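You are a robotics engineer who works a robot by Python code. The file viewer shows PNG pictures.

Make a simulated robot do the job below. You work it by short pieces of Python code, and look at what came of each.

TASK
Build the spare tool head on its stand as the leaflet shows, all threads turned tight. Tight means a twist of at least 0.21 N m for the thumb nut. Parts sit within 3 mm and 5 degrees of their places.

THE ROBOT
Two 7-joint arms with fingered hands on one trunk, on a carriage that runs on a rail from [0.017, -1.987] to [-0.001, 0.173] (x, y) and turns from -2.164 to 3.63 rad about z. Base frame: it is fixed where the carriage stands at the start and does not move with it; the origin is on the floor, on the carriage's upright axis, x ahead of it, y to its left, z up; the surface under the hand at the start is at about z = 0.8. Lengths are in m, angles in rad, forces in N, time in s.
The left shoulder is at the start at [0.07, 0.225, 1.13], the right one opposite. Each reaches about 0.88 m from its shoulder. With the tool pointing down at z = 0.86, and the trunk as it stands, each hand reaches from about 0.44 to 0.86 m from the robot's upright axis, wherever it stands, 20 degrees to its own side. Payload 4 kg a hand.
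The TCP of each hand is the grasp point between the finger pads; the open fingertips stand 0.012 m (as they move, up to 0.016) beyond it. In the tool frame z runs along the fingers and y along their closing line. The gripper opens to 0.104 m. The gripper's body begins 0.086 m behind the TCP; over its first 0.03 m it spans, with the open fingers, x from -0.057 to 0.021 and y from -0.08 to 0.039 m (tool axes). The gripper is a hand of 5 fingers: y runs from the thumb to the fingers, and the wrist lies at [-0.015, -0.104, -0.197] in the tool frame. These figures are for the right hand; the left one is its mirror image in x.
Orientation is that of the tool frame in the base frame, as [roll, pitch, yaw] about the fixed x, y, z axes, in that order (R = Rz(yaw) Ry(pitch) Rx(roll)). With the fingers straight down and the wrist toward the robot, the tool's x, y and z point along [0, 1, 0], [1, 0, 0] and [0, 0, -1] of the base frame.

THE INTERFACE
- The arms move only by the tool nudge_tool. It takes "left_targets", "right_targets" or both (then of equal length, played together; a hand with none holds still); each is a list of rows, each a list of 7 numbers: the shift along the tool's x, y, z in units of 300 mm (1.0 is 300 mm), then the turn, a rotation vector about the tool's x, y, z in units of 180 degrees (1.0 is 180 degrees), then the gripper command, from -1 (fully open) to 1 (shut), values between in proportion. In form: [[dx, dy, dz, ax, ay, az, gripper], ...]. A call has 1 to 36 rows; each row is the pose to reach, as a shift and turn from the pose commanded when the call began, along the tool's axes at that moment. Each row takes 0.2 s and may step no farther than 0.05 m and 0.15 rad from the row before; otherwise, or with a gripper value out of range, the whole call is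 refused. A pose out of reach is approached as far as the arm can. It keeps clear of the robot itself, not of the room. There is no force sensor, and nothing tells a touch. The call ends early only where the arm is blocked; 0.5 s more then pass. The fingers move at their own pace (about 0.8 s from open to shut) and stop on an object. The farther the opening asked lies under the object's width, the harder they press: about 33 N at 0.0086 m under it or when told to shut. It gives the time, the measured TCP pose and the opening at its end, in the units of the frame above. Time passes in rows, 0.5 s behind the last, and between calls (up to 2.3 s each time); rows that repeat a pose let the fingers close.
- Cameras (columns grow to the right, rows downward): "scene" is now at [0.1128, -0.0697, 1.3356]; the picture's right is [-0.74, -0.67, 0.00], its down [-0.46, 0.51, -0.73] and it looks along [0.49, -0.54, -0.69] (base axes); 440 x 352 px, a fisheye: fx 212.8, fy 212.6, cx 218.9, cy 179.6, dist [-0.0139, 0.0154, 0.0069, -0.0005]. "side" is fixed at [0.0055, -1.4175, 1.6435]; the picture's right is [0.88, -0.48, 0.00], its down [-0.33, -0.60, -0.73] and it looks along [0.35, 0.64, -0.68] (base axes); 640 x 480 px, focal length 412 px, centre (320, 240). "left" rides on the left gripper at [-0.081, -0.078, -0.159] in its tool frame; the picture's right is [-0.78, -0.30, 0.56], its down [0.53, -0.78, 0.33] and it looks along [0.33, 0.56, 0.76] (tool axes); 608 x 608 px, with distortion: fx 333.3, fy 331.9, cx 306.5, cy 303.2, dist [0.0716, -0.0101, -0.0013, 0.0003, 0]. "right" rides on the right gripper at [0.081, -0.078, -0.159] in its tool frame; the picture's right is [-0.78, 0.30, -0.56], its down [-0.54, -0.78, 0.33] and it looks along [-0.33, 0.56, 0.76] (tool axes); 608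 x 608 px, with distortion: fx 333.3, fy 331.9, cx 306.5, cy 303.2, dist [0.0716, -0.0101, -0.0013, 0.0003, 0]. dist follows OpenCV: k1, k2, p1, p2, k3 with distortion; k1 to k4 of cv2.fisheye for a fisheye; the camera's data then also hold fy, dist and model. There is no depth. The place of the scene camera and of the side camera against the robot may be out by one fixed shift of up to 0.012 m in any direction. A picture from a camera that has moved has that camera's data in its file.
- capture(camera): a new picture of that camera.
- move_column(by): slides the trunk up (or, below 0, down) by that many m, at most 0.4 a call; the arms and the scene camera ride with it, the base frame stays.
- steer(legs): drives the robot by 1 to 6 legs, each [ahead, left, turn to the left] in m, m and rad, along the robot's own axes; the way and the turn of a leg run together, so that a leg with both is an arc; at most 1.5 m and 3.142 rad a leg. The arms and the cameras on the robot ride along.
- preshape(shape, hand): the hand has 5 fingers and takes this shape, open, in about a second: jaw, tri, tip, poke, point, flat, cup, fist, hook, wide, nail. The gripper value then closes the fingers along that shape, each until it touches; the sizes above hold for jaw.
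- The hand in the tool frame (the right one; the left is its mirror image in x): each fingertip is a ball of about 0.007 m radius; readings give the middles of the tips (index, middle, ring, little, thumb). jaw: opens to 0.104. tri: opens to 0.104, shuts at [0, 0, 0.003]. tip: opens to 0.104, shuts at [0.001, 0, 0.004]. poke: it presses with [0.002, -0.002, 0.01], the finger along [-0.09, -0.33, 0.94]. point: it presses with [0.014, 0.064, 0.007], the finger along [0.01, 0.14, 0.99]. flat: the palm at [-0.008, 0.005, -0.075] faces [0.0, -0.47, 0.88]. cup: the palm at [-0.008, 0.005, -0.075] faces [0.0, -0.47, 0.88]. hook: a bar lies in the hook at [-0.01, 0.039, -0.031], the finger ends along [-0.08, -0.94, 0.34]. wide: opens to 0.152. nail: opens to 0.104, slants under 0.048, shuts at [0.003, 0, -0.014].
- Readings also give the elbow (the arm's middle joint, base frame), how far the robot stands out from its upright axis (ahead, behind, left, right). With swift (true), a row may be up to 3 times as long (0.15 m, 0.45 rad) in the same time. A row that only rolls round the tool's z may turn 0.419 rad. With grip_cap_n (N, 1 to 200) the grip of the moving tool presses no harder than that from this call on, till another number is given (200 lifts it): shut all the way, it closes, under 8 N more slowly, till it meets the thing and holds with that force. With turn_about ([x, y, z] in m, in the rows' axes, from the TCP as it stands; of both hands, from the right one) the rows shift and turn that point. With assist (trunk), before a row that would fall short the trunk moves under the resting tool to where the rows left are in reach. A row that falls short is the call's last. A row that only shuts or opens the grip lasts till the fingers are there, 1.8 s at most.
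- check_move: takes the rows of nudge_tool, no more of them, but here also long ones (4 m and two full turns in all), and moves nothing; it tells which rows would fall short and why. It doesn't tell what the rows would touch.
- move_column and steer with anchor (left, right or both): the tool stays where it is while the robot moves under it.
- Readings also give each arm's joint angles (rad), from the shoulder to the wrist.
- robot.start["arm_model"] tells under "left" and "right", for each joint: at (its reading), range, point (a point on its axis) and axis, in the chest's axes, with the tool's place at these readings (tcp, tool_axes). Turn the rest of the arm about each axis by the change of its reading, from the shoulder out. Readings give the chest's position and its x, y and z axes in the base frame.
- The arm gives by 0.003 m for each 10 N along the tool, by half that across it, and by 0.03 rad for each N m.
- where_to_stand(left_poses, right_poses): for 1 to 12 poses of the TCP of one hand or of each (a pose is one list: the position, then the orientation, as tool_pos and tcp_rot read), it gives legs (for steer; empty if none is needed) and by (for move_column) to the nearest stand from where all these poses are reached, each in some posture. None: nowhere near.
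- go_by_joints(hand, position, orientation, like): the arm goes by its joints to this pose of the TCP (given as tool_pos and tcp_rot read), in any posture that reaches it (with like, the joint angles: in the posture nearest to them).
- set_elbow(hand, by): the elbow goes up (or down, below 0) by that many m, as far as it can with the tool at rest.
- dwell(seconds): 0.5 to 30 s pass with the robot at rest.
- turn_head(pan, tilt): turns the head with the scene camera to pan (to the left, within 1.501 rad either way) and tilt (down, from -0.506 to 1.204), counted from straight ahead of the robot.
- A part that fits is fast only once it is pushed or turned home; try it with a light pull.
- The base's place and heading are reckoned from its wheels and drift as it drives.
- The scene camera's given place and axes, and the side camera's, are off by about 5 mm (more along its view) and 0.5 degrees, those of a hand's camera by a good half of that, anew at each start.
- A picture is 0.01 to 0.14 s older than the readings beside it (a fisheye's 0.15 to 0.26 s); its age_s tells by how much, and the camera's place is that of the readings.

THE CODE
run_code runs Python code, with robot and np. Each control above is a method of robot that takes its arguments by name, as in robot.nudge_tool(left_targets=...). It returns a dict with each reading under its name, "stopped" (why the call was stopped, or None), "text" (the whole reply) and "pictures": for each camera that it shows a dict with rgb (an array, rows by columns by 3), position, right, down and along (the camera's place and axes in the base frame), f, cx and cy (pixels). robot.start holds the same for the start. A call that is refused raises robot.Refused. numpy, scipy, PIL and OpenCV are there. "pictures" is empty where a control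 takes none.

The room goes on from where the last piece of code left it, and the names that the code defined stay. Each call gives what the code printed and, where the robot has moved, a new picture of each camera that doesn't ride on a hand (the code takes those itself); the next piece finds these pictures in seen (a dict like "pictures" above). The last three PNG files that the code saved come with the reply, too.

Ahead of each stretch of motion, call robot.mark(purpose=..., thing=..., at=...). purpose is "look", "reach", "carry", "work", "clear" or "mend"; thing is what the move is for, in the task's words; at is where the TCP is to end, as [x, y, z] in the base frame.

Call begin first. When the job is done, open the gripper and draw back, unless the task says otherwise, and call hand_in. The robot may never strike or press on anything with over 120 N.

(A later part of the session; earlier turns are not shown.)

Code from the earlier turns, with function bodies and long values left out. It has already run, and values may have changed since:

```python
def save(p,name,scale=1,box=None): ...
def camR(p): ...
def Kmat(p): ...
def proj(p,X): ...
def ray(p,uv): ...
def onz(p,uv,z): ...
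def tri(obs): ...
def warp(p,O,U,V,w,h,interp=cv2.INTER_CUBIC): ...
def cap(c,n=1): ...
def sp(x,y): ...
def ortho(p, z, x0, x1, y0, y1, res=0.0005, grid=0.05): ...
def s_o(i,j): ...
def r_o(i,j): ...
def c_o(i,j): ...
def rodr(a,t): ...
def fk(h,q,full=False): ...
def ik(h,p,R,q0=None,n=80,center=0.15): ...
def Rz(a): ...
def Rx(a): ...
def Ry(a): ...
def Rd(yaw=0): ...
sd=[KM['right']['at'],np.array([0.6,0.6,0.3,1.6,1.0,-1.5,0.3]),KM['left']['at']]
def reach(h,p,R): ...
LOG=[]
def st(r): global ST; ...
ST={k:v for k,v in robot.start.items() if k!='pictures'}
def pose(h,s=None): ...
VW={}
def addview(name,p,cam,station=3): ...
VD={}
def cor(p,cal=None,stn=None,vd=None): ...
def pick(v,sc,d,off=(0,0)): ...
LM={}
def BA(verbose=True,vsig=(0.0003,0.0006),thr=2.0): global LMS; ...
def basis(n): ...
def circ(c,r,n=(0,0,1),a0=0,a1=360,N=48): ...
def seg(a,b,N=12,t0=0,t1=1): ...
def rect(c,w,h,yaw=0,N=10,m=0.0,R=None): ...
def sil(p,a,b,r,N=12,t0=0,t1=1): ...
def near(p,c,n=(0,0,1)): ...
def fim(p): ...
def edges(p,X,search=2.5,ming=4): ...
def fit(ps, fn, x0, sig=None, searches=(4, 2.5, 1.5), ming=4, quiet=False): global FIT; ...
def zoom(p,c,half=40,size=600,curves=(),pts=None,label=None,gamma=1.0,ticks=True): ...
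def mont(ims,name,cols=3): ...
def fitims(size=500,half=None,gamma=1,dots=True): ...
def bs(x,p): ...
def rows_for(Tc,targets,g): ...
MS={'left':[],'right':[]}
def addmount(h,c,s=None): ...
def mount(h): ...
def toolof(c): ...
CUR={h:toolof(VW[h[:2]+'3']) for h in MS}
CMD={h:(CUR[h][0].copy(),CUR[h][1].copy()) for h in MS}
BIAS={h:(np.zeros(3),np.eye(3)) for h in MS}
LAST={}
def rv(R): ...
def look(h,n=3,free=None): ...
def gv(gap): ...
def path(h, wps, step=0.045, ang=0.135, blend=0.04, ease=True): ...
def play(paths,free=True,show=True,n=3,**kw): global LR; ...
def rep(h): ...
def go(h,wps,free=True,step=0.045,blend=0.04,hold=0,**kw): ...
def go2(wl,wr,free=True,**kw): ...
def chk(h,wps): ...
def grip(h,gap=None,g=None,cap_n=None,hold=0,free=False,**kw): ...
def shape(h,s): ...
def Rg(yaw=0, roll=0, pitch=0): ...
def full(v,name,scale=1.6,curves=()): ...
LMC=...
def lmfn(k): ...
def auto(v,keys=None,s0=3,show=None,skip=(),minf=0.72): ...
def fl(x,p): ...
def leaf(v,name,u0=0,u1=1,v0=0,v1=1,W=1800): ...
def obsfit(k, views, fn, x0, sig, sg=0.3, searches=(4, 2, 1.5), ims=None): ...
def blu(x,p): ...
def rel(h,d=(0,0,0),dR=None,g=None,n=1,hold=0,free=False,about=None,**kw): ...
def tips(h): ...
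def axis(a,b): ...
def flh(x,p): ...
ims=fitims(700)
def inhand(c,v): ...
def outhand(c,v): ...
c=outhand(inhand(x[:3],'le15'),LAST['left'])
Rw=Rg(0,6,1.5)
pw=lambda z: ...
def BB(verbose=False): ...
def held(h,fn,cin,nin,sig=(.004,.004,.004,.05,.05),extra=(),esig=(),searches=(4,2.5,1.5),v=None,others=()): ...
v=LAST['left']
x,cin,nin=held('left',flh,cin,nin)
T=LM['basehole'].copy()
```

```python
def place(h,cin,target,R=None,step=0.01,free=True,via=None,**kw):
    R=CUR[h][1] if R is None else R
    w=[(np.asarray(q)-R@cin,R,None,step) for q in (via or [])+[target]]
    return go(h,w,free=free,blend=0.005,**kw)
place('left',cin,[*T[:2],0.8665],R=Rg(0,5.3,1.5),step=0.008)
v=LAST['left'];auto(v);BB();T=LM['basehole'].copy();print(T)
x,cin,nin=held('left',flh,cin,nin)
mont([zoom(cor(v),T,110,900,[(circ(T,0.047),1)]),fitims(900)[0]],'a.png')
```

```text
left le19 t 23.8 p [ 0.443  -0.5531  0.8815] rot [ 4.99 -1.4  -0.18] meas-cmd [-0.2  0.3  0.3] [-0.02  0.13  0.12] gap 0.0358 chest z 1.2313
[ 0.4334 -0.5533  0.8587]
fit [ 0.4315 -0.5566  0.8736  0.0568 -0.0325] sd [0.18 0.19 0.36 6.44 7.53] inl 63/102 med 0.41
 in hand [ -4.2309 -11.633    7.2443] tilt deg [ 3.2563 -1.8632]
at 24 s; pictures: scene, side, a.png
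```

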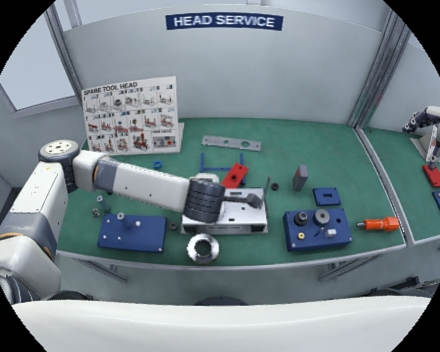

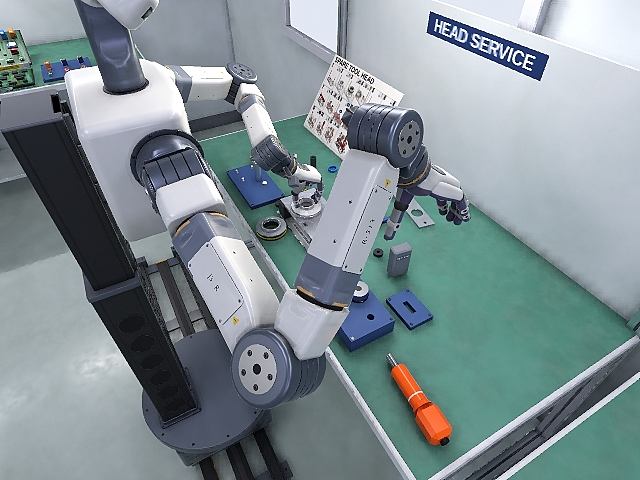

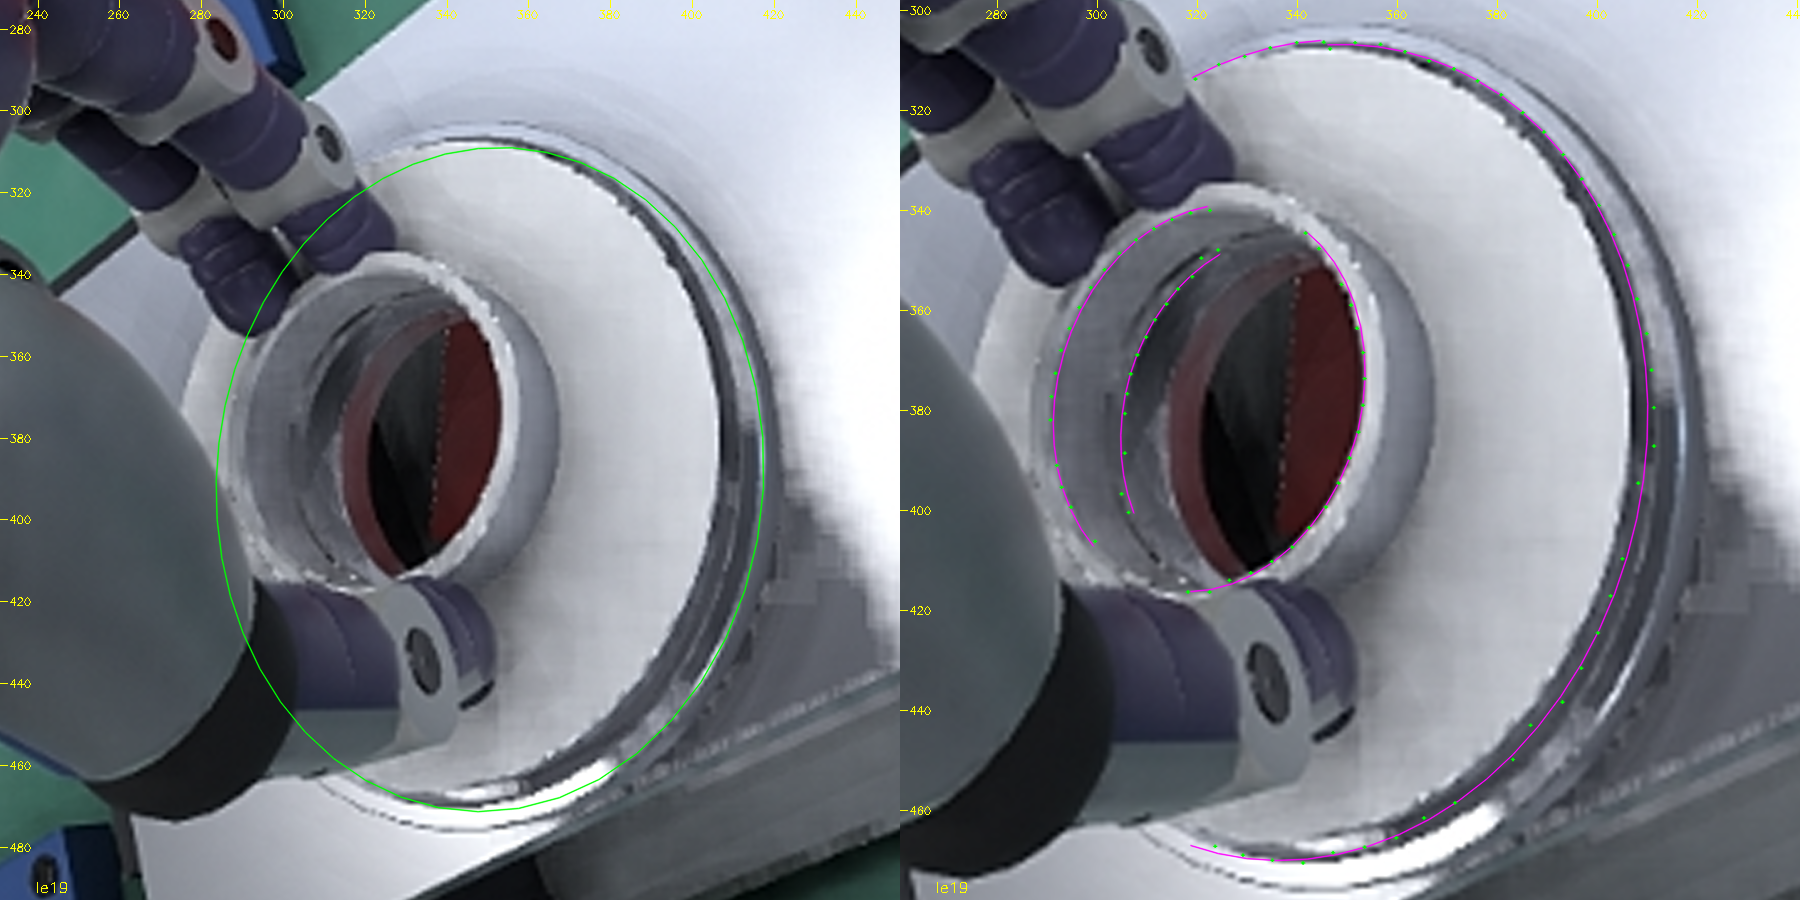

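```python
print(VW['le19']['position']);look('left');print(VW[LAST['left']]['position']);rep('left')
for s in LOG[-9:]: print(s['time_s'],s['left_tool_pos'],s['left_tcp_rot'],s['chest position'],s['left_joint angles'])
def flh(x,p):
    c=x[:3];n=axis(x[3],x[4]);a=near(p,c,n);h,ri=0.011,0.0209
    return [circ(c,x[5],n,a0=a-80,a1=a+125,N=46),circ(c,x[5],n,a0=a+160,a1=a+185,N=6),circ(c+n*h,ri,n,a0=a-70,a1=a+70,N=20),circ(c+n*h,ri,n,a0=a+110,a1=a+250,N=20)]
ims=[]
x=fit([cor('le12')],flh,[0.502,-0.274,0.805,0,0,0.045],[.004,.004,0,0,0,.002]);R_=x[5]
for v in ['le13','le16','le17','le18',LAST['left']]:
    x,ci,ni=held('left',flh,np.array([-3.5,-10,11.5])/1000,toolof('le16')[1].T@axis(0,-0.05),extra=[R_],esig=[0],v=v) if v!='le13' else (fit([cor(v)],flh,[0.502,-0.274,0.805,0,0,R_],[.004,.004,.004,.05,.05,0]),0,0)
    ims+=fitims(500)
mont(ims,'a.png');cin,nin=ci,ni
```

```text
[ 0.3612 -0.6454  1.0309]
[ 0.3612 -0.6454  1.0309]
left le20 t 23.8 p [ 0.443  -0.5531  0.8815] rot [ 4.99 -1.4  -0.18] meas-cmd [-0.2  0.3  0.3] [-0.02  0.13  0.12] gap 0.0358 chest z 1.2313
10.8 [0.5187, -0.5188, 1.1314] [-3.14, 0.004, 1.049] [0.0043, -0.5924, 1.2316] [1.201, 0.524, -0.791, 2.023, 1.042, -1.737, 0.634]
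13.3 [0.5044, -0.2787, 0.8863] [3.135, -0.11, 1.572] [0.0043, -0.5922, 1.2317] [0.461, 1.105, -0.752, 2.093, 0.538, -1.206, 0.86]
14.8 [0.5017, -0.2736, 0.8163] [3.116, -0.102, 1.574] [0.0039, -0.5923, 1.2318] [0.339, 1.056, -0.789, 1.976, 0.377, -1.035, 0.906]
15.6 [0.5022, -0.2735, 0.8165] [3.112, -0.101, 1.574] [0.0043, -0.5924, 1.2317] [0.339, 1.056, -0.789, 1.976, 0.377, -1.035, 0.908]
16.7 [0.5016, -0.2748, 0.8171] [3.117, -0.1, 1.573] [0.0043, -0.5922, 1.2317] [0.34, 1.058, -0.787, 1.983, 0.38, -1.044, 0.906]
18.5 [0.4994, -0.2837, 0.9216] [3.117, -0.1, 1.573] [0.0043, -0.5921, 1.2311] [0.499, 1.14, -0.719, 2.169, 0.592, -1.267, 0.873]
21.2 [0.4411, -0.5517, 0.9978] [3.117, -0.109, 1.565] [0.0049, -0.5931, 1.2323] [1.449, 0.436, -1.599, 2.248, 0.789, -1.806, 1.688]
22.9 [0.4423, -0.5486, 0.8928] [3.116, -0.109, 1.575] [0.0039, -0.5926, 1.2313] [1.288, 0.436, -1.789, 2.149, 0.531, -1.674, 1.744]
23.8 [0.4419, -0.5516, 0.8804] [3.115, -0.088, 1.571] [0.0039, -0.5926, 1.2313] [1.262, 0.44, -1.799, 2.129, 0.496, -1.637, 1.749]
fit [ 0.5019 -0.2738  0.805   0.      0.      0.045 ] sd [0.09 0.1  0.   0.   0.   0.09] inl 92/92 med 0.17
fit [ 0.501  -0.2744  0.8061  0.0077 -0.004   0.045 ] sd [0.22 0.2  0.36 5.86 5.72 0.  ] inl 83/92 med 0.14
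fit [ 0.4909 -0.2875  0.9101  0.0155 -0.0476  0.045 ] sd [0.18 0.2  0.33 6.74 6.94 0.  ] inl 78/92 med 0.15
 in hand [-3.264  -9.5329 11.0249] tilt deg [ 0.8885 -2.7259]
fit [ 0.4311 -0.5546  0.9866 -0.0241 -0.0735  0.045 ] sd [0.18 0.22 0.36 9.5  9.33 0.  ] inl 66/92 med 0.27
 in hand [-4.115  -9.5992 11.2988] tilt deg [-1.38   -4.2093]
fit [ 0.433  -0.5508  0.8808 -0.0007 -0.0835  0.045 ] sd [0.15 0.18 0.3  6.58 7.38 0.  ] inl 82/92 med 0.12
 in hand [ -4.1606 -10.167   10.7946] tilt deg [-0.0415 -4.7814]
fit [ 0.4335 -0.5546  0.8701  0.0183 -0.0654  0.045 ] sd [0.16 0.18 0.31 7.22 7.05 0.  ] inl 79/92 med 0.13
 in hand [-2.4874 -9.7085 10.9036] tilt deg [ 1.0459 -3.7499]
at 24 s; pictures: a.png
```

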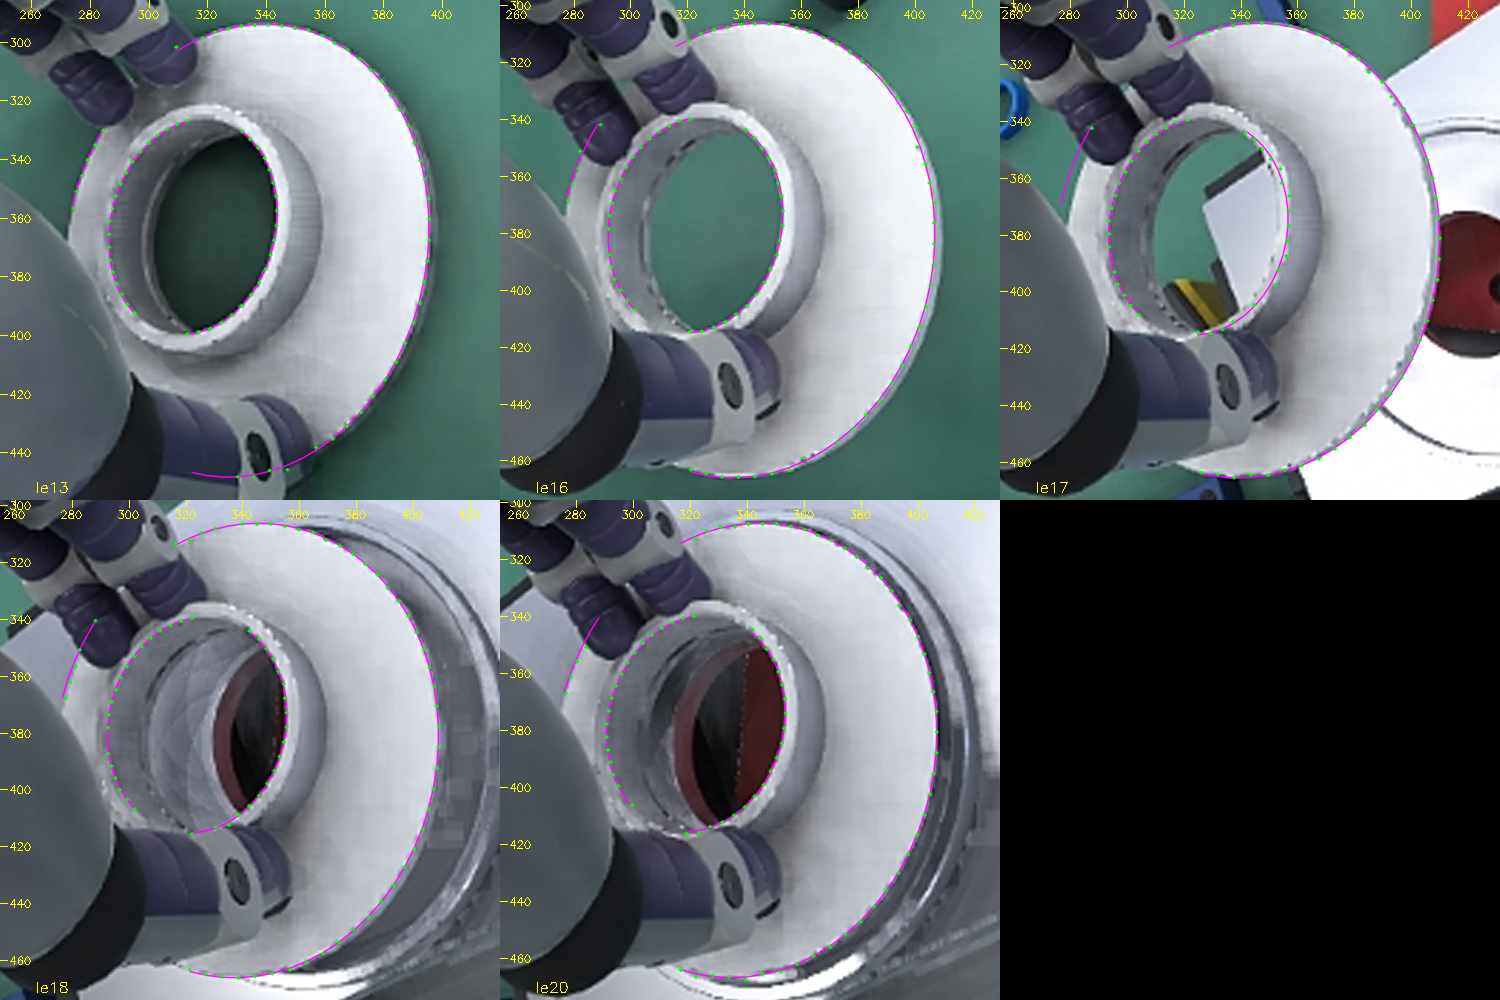

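```python
rel('left',[0,0.0011,-0.008],n=3)
v=LAST['left'];x,ci,ni=held('left',flh,cin,nin,extra=[R_],esig=[0]);print(tips('left'));ims=fitims(700)
mont(ims+[zoom(cor(v),T,110,700,[(circ(T,0.047),1)])],'a.png')
```

```text
left le21 t 24.8 p [ 0.4434 -0.5516  0.8769] rot [ 4.81 -1.55 -0.29] meas-cmd [0.2 0.7 3.7] [-0.2  -0.02  0.01] gap 0.0365 chest z 1.2317
fit [ 0.4337 -0.5529  0.8657 -0.0057 -0.0769  0.045 ] sd [0.16 0.18 0.31 6.72 7.18 0.  ] inl 79/92 med 0.13
 in hand [-2.2571 -9.9735 10.8083] tilt deg [-0.3274 -4.4046]
[[-0.0087  0.0192  0.0052]
 [ 0.0081  0.0188  0.0014]
 [-0.0001 -0.0386  0.0026]]
at 25 s; pictures: scene, side, a.png
```

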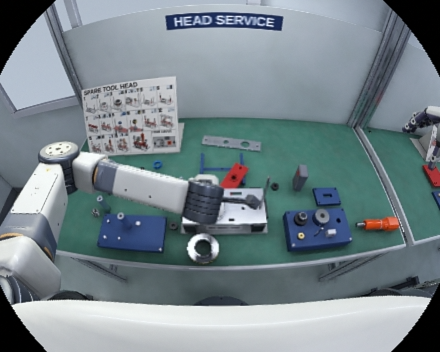

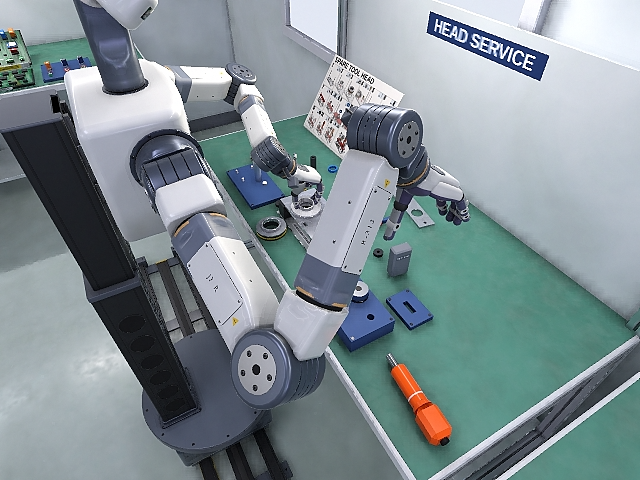

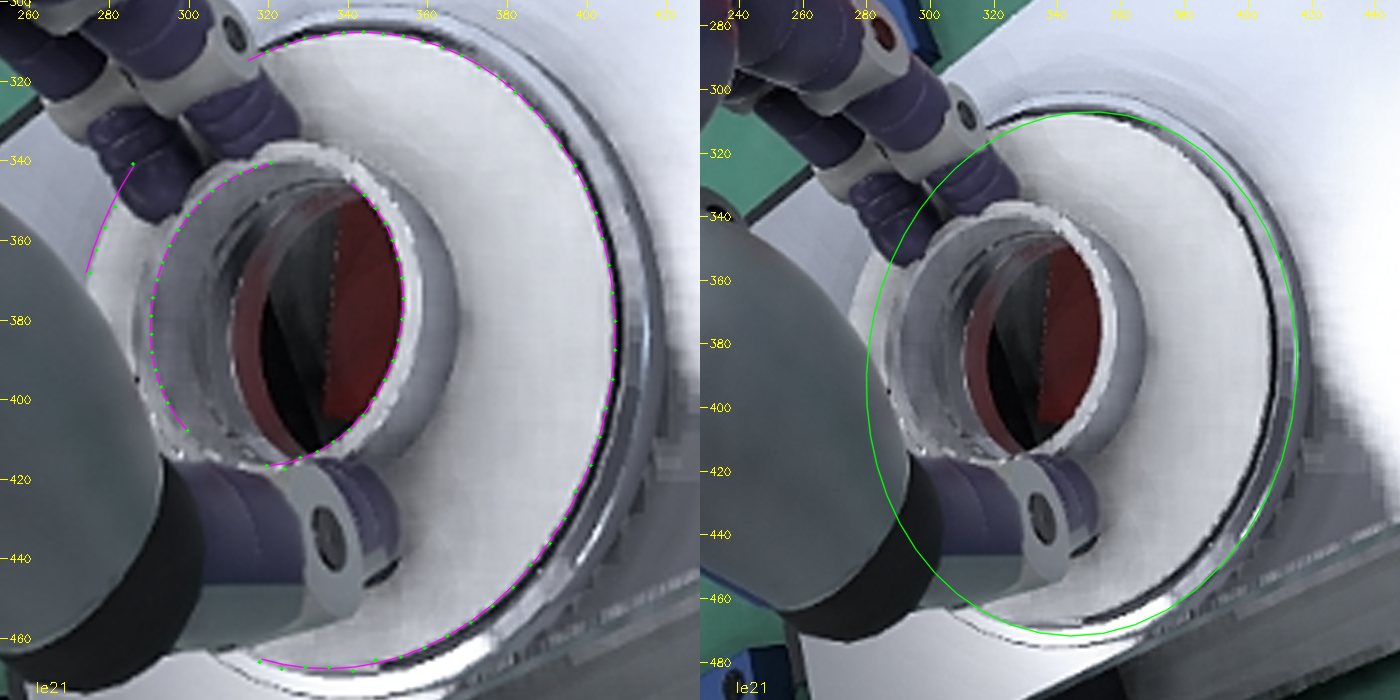

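```python
robot.mark(purpose='clear',thing='white flange (step 2)',at=[0.443,-0.555,1.06])
grip('left',gap=0.068,show=False)
p0=CUR['left'][0]
go('left',[(p0+[0,-0.002,0.012],Rg(0,6,1.5),None,0.012),(p0+[0,-0.004,0.075],None)],step=0.035)
v=LAST['left'];auto(v,skip=['basehole']);BB();T=LM['basehole'].copy()
def fls(x,p):
    c=x[:3];n=axis(x[3],x[4]);a=near(p,c,n);h,ri=0.011,0.0209
    return [circ(c,0.045,n,N=60),circ(c+n*h,ri,n,a0=a-70,a1=a+70,N=20),circ(c+n*h,ri,n,a0=a+110,a1=a+250,N=20)]
x=fit([cor(v)],fls,[*T[:2],0.862,0,0],[.004,.004,.004,.05,.05],searches=(3,2,1.5));print(T)
mont(fitims(700)+[zoom(cor(v),T,90,700)],'a.png')
```

```text
tips [[-0.0078, 0.0368, 0.0039], [0.0082, 0.0411, 0.0048], [0.0241, -0.0067, -0.0549], [0.0359, -0.0084, -0.0629], [0.0006, -0.0407, 0.0031]]
left le23 t 27.5 p [ 0.4429 -0.5533  0.9517] rot [ 5.99 -1.53 -0.26] meas-cmd [0.7 1.7 1.9] [-0.04  0.09  0.02] gap 0.0672 chest z 1.2286
fit [ 0.4338 -0.5526  0.862  -0.002  -0.0016] sd [0.17 0.22 0.52 6.74 6.95] inl 93/100 med 0.14
[ 0.4333 -0.5531  0.8589]
at 28 s; pictures: scene, side, a.png
```

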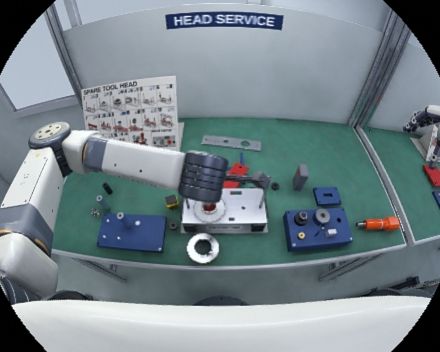

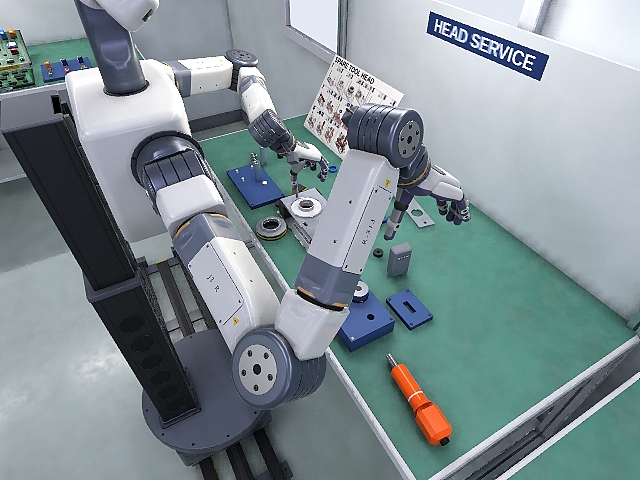

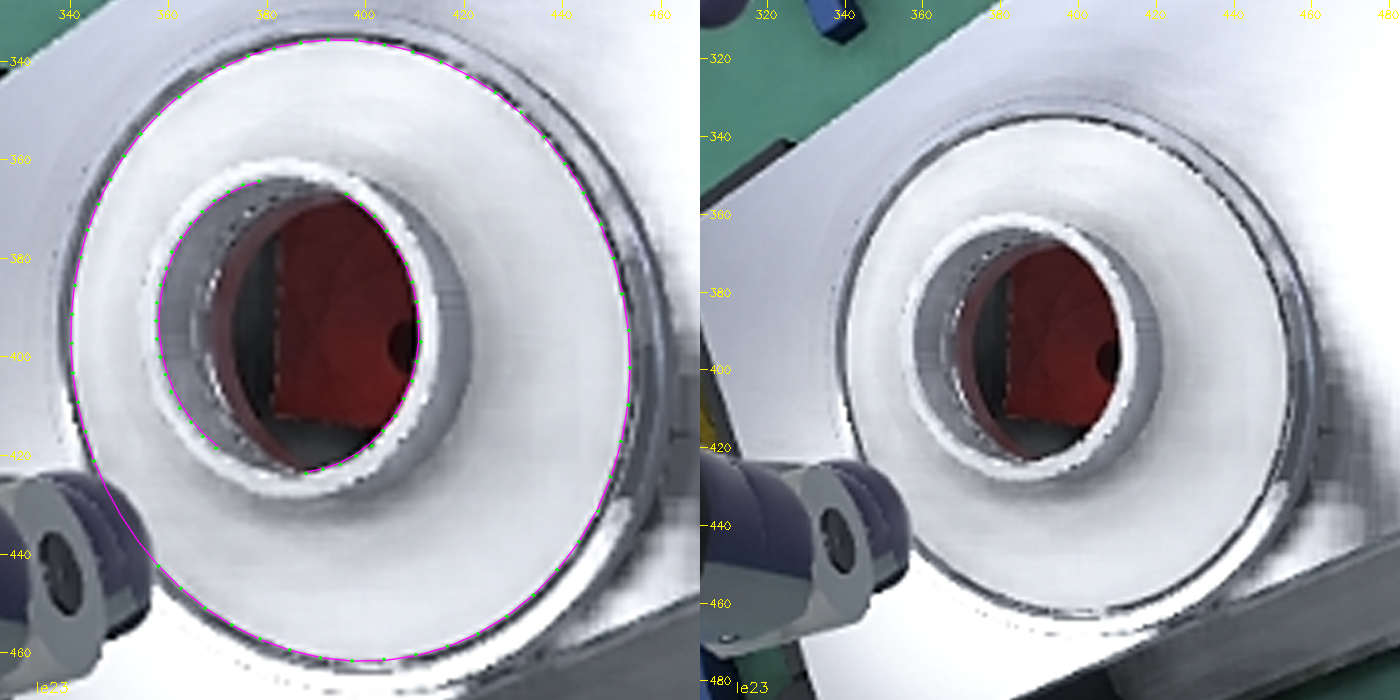

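```python
FLC=x[:3].copy();del LMC['basehole']
for v in ['le13','le14','le15','le16']: pass
mont([zoom(cor(v),LM['ringtop'],hf,600) for v,hf in[('le17',110),('le18',130),('le23',130),('ri0',65),('ri2',65),('si0',22)]],'a.png')
```

```text
at 28 s; pictures: a.png
```

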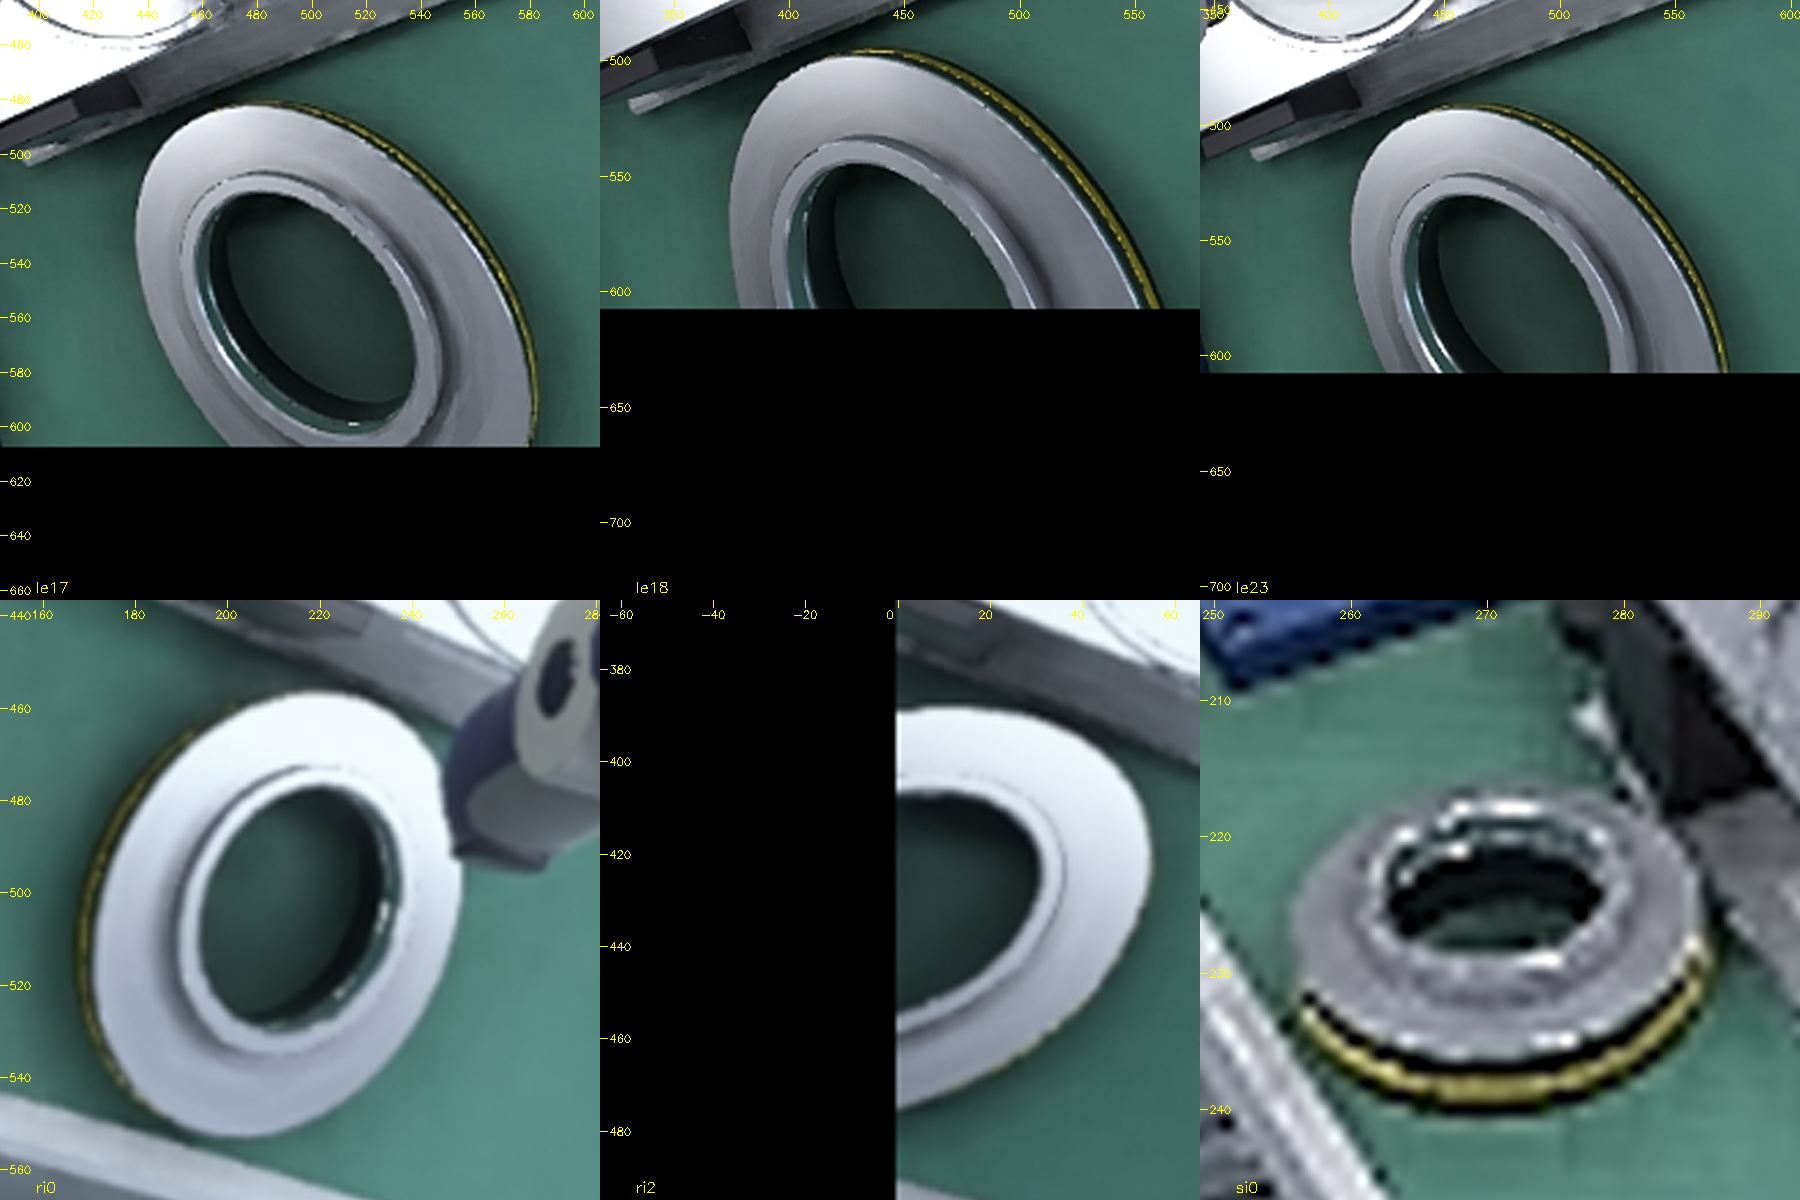

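```python
def rg(x,p):
    c=x[:3];R_,h,ri,hb=x[3:7];a=near(p,c)
    return [circ(c,R_,N=60),circ(c+[0,0,h],ri,a0=a-70,a1=a+70,N=20),circ(c+[0,0,h],ri,a0=a+110,a1=a+250,N=20)]
x=fit([cor(v) for v in['le17','le18','le23','ri0','ri2']],rg,[0.3235,-0.5385,0.821,0.044,0.007,0.0245,0.018],[.005,.005,.005,.003,.005,.002,0],searches=(5,3,2,1.5));RG=x
mont(fitims(500),'a.png')
for yaw in [0,-30,-60,-90]:
    chk('left',[([0.40,-0.55,1.0],Rg(yaw/2)),([0.324,-0.538,0.95],Rg(yaw)),([0.324,-0.538,0.825],Rg(yaw))])
```

```text
fit [ 0.3229 -0.5365  0.82    0.045   0.0088  0.0248  0.018 ] sd [0.06 0.06 0.19 0.05 0.23 0.05 0.  ] inl 321/500 med 0.14
left hand would fall short: row 2 (row 2: joint 4 at its end (1 is at the shoulder); short by 0.031 m and 0.0 rad; another posture of the arm reaches the last pose; with assist the robot looks for a place from which the rows are in reach)
left hand would fall short: row 2, 3 (row 2: joint 4 at its end (1 is at the shoulder); short by 0.054 m and 0.157 rad; another posture of the arm reaches the last pose; with assist the robot looks for a place from which the rows are in reach)
left hand would fall short: row 2 (row 2: joint 4 at its end (1 is at the shoulder); short by 0.02 m and 0.122 rad; another posture of the arm reaches the last pose; with assist the robot looks for a place from which the rows are in reach)
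every row is in reach
at 28 s; pictures: scene, side, a.png
```

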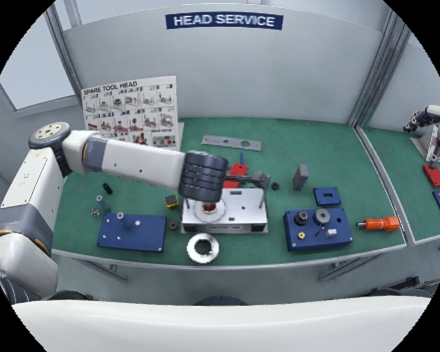

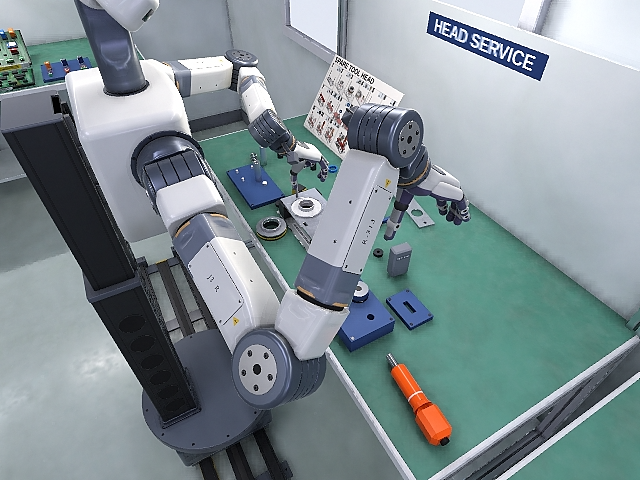

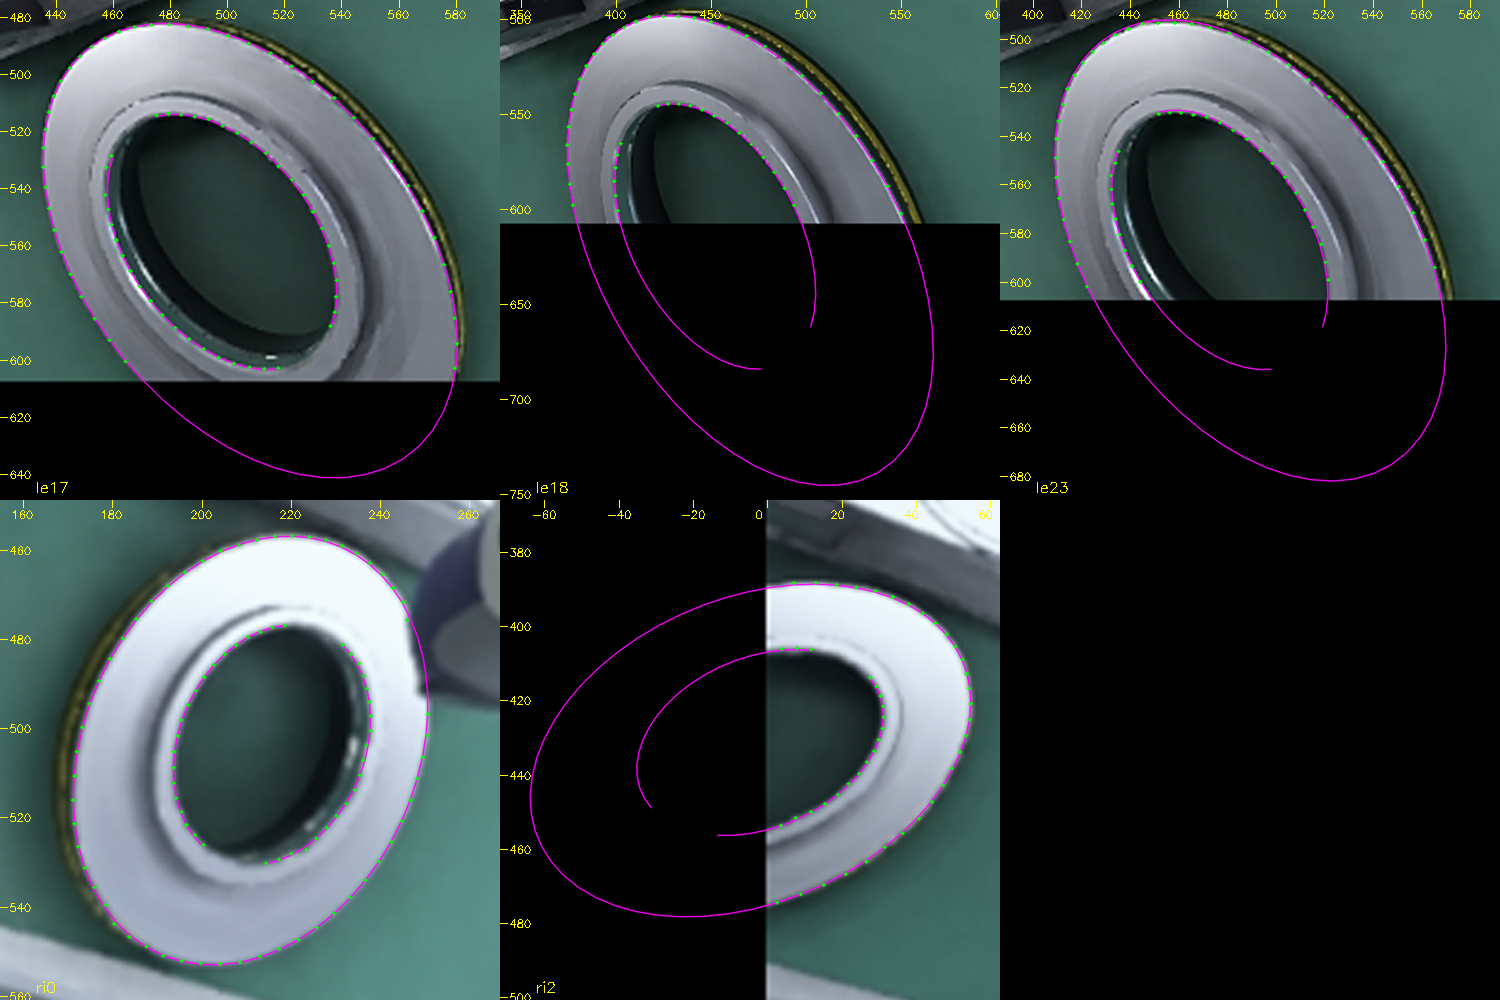

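```python
for yaw in [60,75,90]:
    chk('right',[([0.38,-0.8,1.08],Rg(yaw/2)),([0.33,-0.66,0.96],Rg(yaw)),([0.323,-0.537,0.90],Rg(yaw)),([0.323,-0.537,0.815],Rg(yaw))])
chk('left',[([0.443,-0.555,1.05],Rg(-5,6)),([0.48,-0.42,1.06],Rg(-45)),([0.52,-0.36,0.99],Rg(-75))])
# own model for the right arm without the left in the way
ch=np.array(ST['chest position'])
for p_,yaw in [([0.323,-0.537,0.815],75),([0.323,-0.537,0.9],75),([0.38,-0.55,0.92],50),([0.434,-0.553,0.92],20),([0.434,-0.553,0.875],20)]:
    print(p_,yaw,ik('right',np.array(p_)-ch,Rg(yaw),sd[1]))
```

```text
right hand would fall short: row 1, 2, 3, 4 (row 1: joint 4 at its end (1 is at the shoulder); short by 0.034 m and 0.07 rad; another posture of the arm reaches the last pose; with assist the robot looks for a place from which the rows are in reach)
right hand would fall short: row 2, 3, 4 (row 2: joint 4 at its end (1 is at the shoulder); short by 0.183 m and 0.628 rad; another posture of the arm reaches the last pose; with assist the robot looks for a place from which the rows are in reach)
every row is in reach
every row is in reach
[0.323, -0.537, 0.815] 75 (array([ 0.3371,  0.3749, -1.0541,  2.0908,  0.5731, -1.2516, -0.1081]), np.float64(1.8516414874801634e-16), np.float64(0.4224256494118799))
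[0.323, -0.537, 0.9] 75 (array([ 0.7602,  0.4488, -1.2797,  2.2432,  0.7535, -1.2772,  0.2586]), np.float64(3.7545797534350663e-16), np.float64(0.2700749924161867))
[0.38, -0.55, 0.92] 50 (array([ 0.9053,  0.4566, -1.3328,  2.2288,  0.6074, -1.3669,  0.733 ]), np.float64(3.694797246735864e-16), np.float64(0.2844291425264962))
[0.434, -0.553, 0.92] 20 (array([ 1.0818,  0.3639, -1.4809,  2.1097,  0.5041, -1.556 ,  1.2979]), np.float64(5.126372138411321e-16), np.float64(0.4035905898020493))
[0.434, -0.553, 0.875] 20 (array([ 0.5428,  0.2505, -1.0776,  2.0499,  0.1465, -1.6082,  0.8348]), np.float64(1.612781768609516e-16), np.float64(0.39896008671319283))
at 28 s; pictures: scene, side
```

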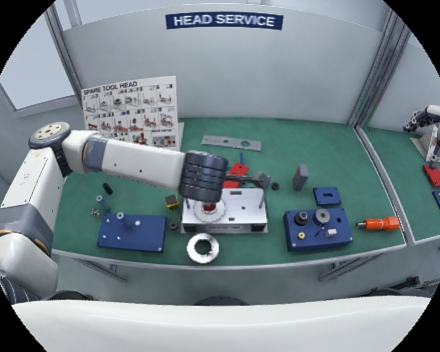

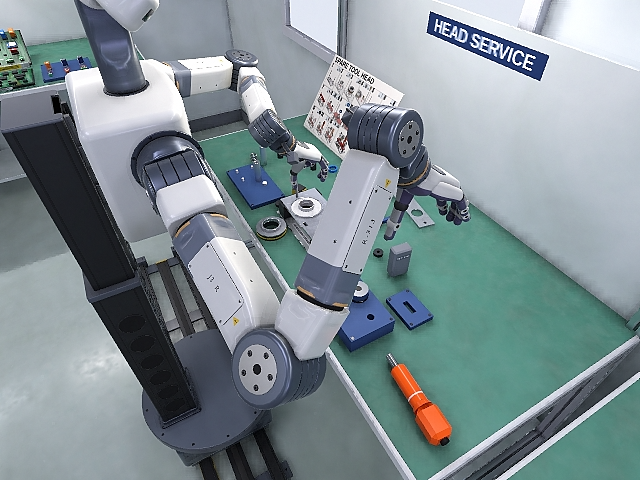

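```python
def column(by,**kw):
    r=st(robot.move_column(by=by,**kw))
    for h in MS:
        look(h);CMD[h]=(CUR[h][0]-BIAS[h][0],BIAS[h][1].T@CUR[h][1]);rep(h)
BIAS['left']=(np.array([0.3,0.5,0.5])/1000,np.eye(3))
robot.mark(purpose='reach',thing='ring with the yellow band (step 3)',at=[0.323,-0.537,0.815])
column(0.085)
WL=[([0.455,-0.53,1.065],Rg(-10,3),None),([0.49,-0.42,1.06],Rg(-50)),([0.53,-0.36,0.99],Rg(-75))]
WR=[([0.37,-0.88,1.08],Rg(60),None)]
chk('left',WL);chk('right',WR+[([0.33,-0.66,0.97],Rg(85)),([0.323,-0.537,0.90],Rg(85)),([0.323,-0.537,0.815],Rg(85))])
```

```text
left le24 t 29.2 p [ 0.4429 -0.5538  1.0349] rot [ 5.92 -1.5  -0.18] meas-cmd [0.3 0.5 0.5] [0. 0. 0.] gap 0.0672 chest z 1.3161
right ri25 t 29.2 p [ 0.4006 -1.0421  1.2696] rot [ 0.13 -0.04  0.09] meas-cmd [0. 0. 0.] [0. 0. 0.] gap 0.1037 chest z 1.3161
every row is in reach
every row is in reach
at 29 s; pictures: scene, side
```

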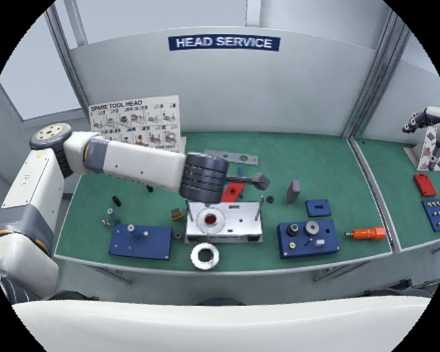

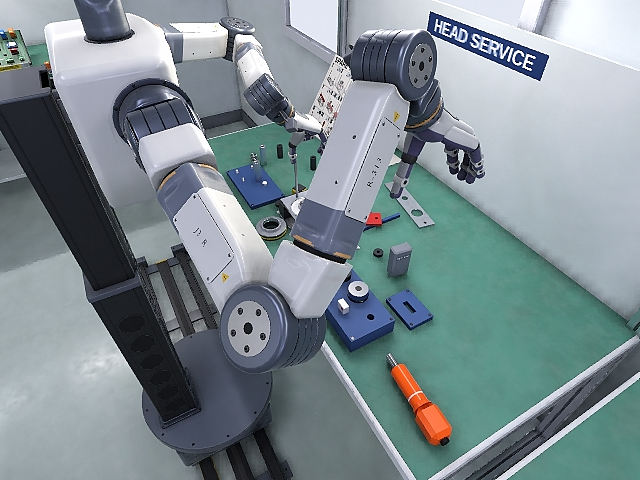

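```python
shape('right','tri')
go2(WL,[([0.39,-0.90,1.03],Rg(60),None)])
for h in MS: print(auto(LAST[h],s0=3.5))
BB(True)
full(LAST['left'],'a.png');full(LAST['right'],'b.png')
```

```text
tri [[0.0091, 0.0583, 0.0034], [-0.0087, 0.0587, 0.0043], [-0.0249, -0.0072, -0.0518], [-0.0365, -0.0094, -0.0568], [0.0001, -0.0586, 0.0025]] 0.1022
left le26 t 32.8 p [ 0.5275 -0.3578  0.9916] rot [  0.2   -0.31 -75.13] meas-cmd [-2.2  2.7  2.1] [-0.24 -0.27 -0.13] gap 0.0672 chest z 1.3137
right ri27 t 32.8 p [ 0.3889 -0.9015  1.0289] rot [-0.13 -0.05 59.84] meas-cmd [-1.1 -1.5 -1.1] [-0.02 -0.13 -0.16] gap 0.1022 chest z 1.3137
['greyholeL', 'greybig', 'greyholeR', 'redhole', 'Hscrew', 'postLtop', 'rackBL', 'holdBR', 'holdFL', 'holdFR', 'pegBR', 'blk1top', 'nutL', 'nutR', 'baseBL', 'baseBR', 'baseFL', 'baseFR', 'slot', 'senshole']
['greyholeL', 'greymid', 'redhole', 'Hscrew', 'bushhole', 'rackFL', 'rackFR', 'rackBL', 'rackBR', 'rackhole', 'holdBL', 'holdBR', 'holdFL', 'holdFR', 'pegBR', 'pegFR', 'blk1top', 'nutR', 'baseBL', 'baseBR', 'baseFL', 'baseFR', 'slot', 'senshole']
left [-0.7 -1.3 -2.1 -5.1  1.  -0.7] +- [1.2 0.8 1.4 1.1 1.2 1.1]
right [ 1.1 -0.9 -2.6 -1.1  1.   0.1] +- [1.2 1.  1.5 1.3 1.1 1.2]
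scene [-5.3  2.6  1.2  5.7 -9.3 -5.1] +- [3.2 3.1 2.5 4.  4.4 2.9]
side [ 4.7  4.6  2.6 -5.2  0.1  1.8] +- [4.  4.5 3.7 3.7 3.4 3.2]
stn [-1.7075  0.9742 -1.0027] [-0.5584  0.4171  0.7033]
le18 12 med 0.18 [ 0.2 -0.1 -0.8  0.2  0.9  0.6] [('slot', 1.0)]
le19 10 med 0.17 [-0.3  0.3  1.  -1.  -0.4  0.4] [('slot', 2.9)]
le2 5 med 0.12 [ 0.1  0.3 -0.3 -0.8  0.5  0.1] []
le23 14 med 0.22 [ 0.3 -0.  -0.6  0.9  0.3 -0.6] [('slot', 0.9)]
le26 20 med 0.22 [-0.2 -0.  -0.   0.3  0.5  0.6] []
le3 12 med 0.14 [-0.1 -0.2  0.4  0.5 -0.5 -0.2] []
ri0 29 med 0.21 [ 0.2 -0.1  0.2 -0.2  0.4 -0.1] [('leafBR', 2.0)]
ri1 28 med 0.17 [0.3 0.  0.3 0.6 1.1 0.2] [('senshole', 1.6)]
ri2 21 med 0.12 [-0.2 -0.1 -0.4 -0.1 -0.7  0.3] []
ri27 24 med 0.15 [-0.2 -0.1  0.1 -0.4 -0.1  0.1] [('senshole', 1.4)]
ri3 12 med 0.16 [-0.1  0.2 -0.3 -0.  -0.7 -0.4] []
sc0 30 med 0.54 [ 0.1  0.3 -0.1 -0.6  0.1 -0.1] []
sc3 23 med 0.46 [-0.1 -0.3  0.1  0.7 -0.2  0. ] []
si0 39 med 0.25 [ 0.   0.   0.  -0.1  0.   0. ] []
at 33 s; pictures: scene, side, a.png, b.png
```

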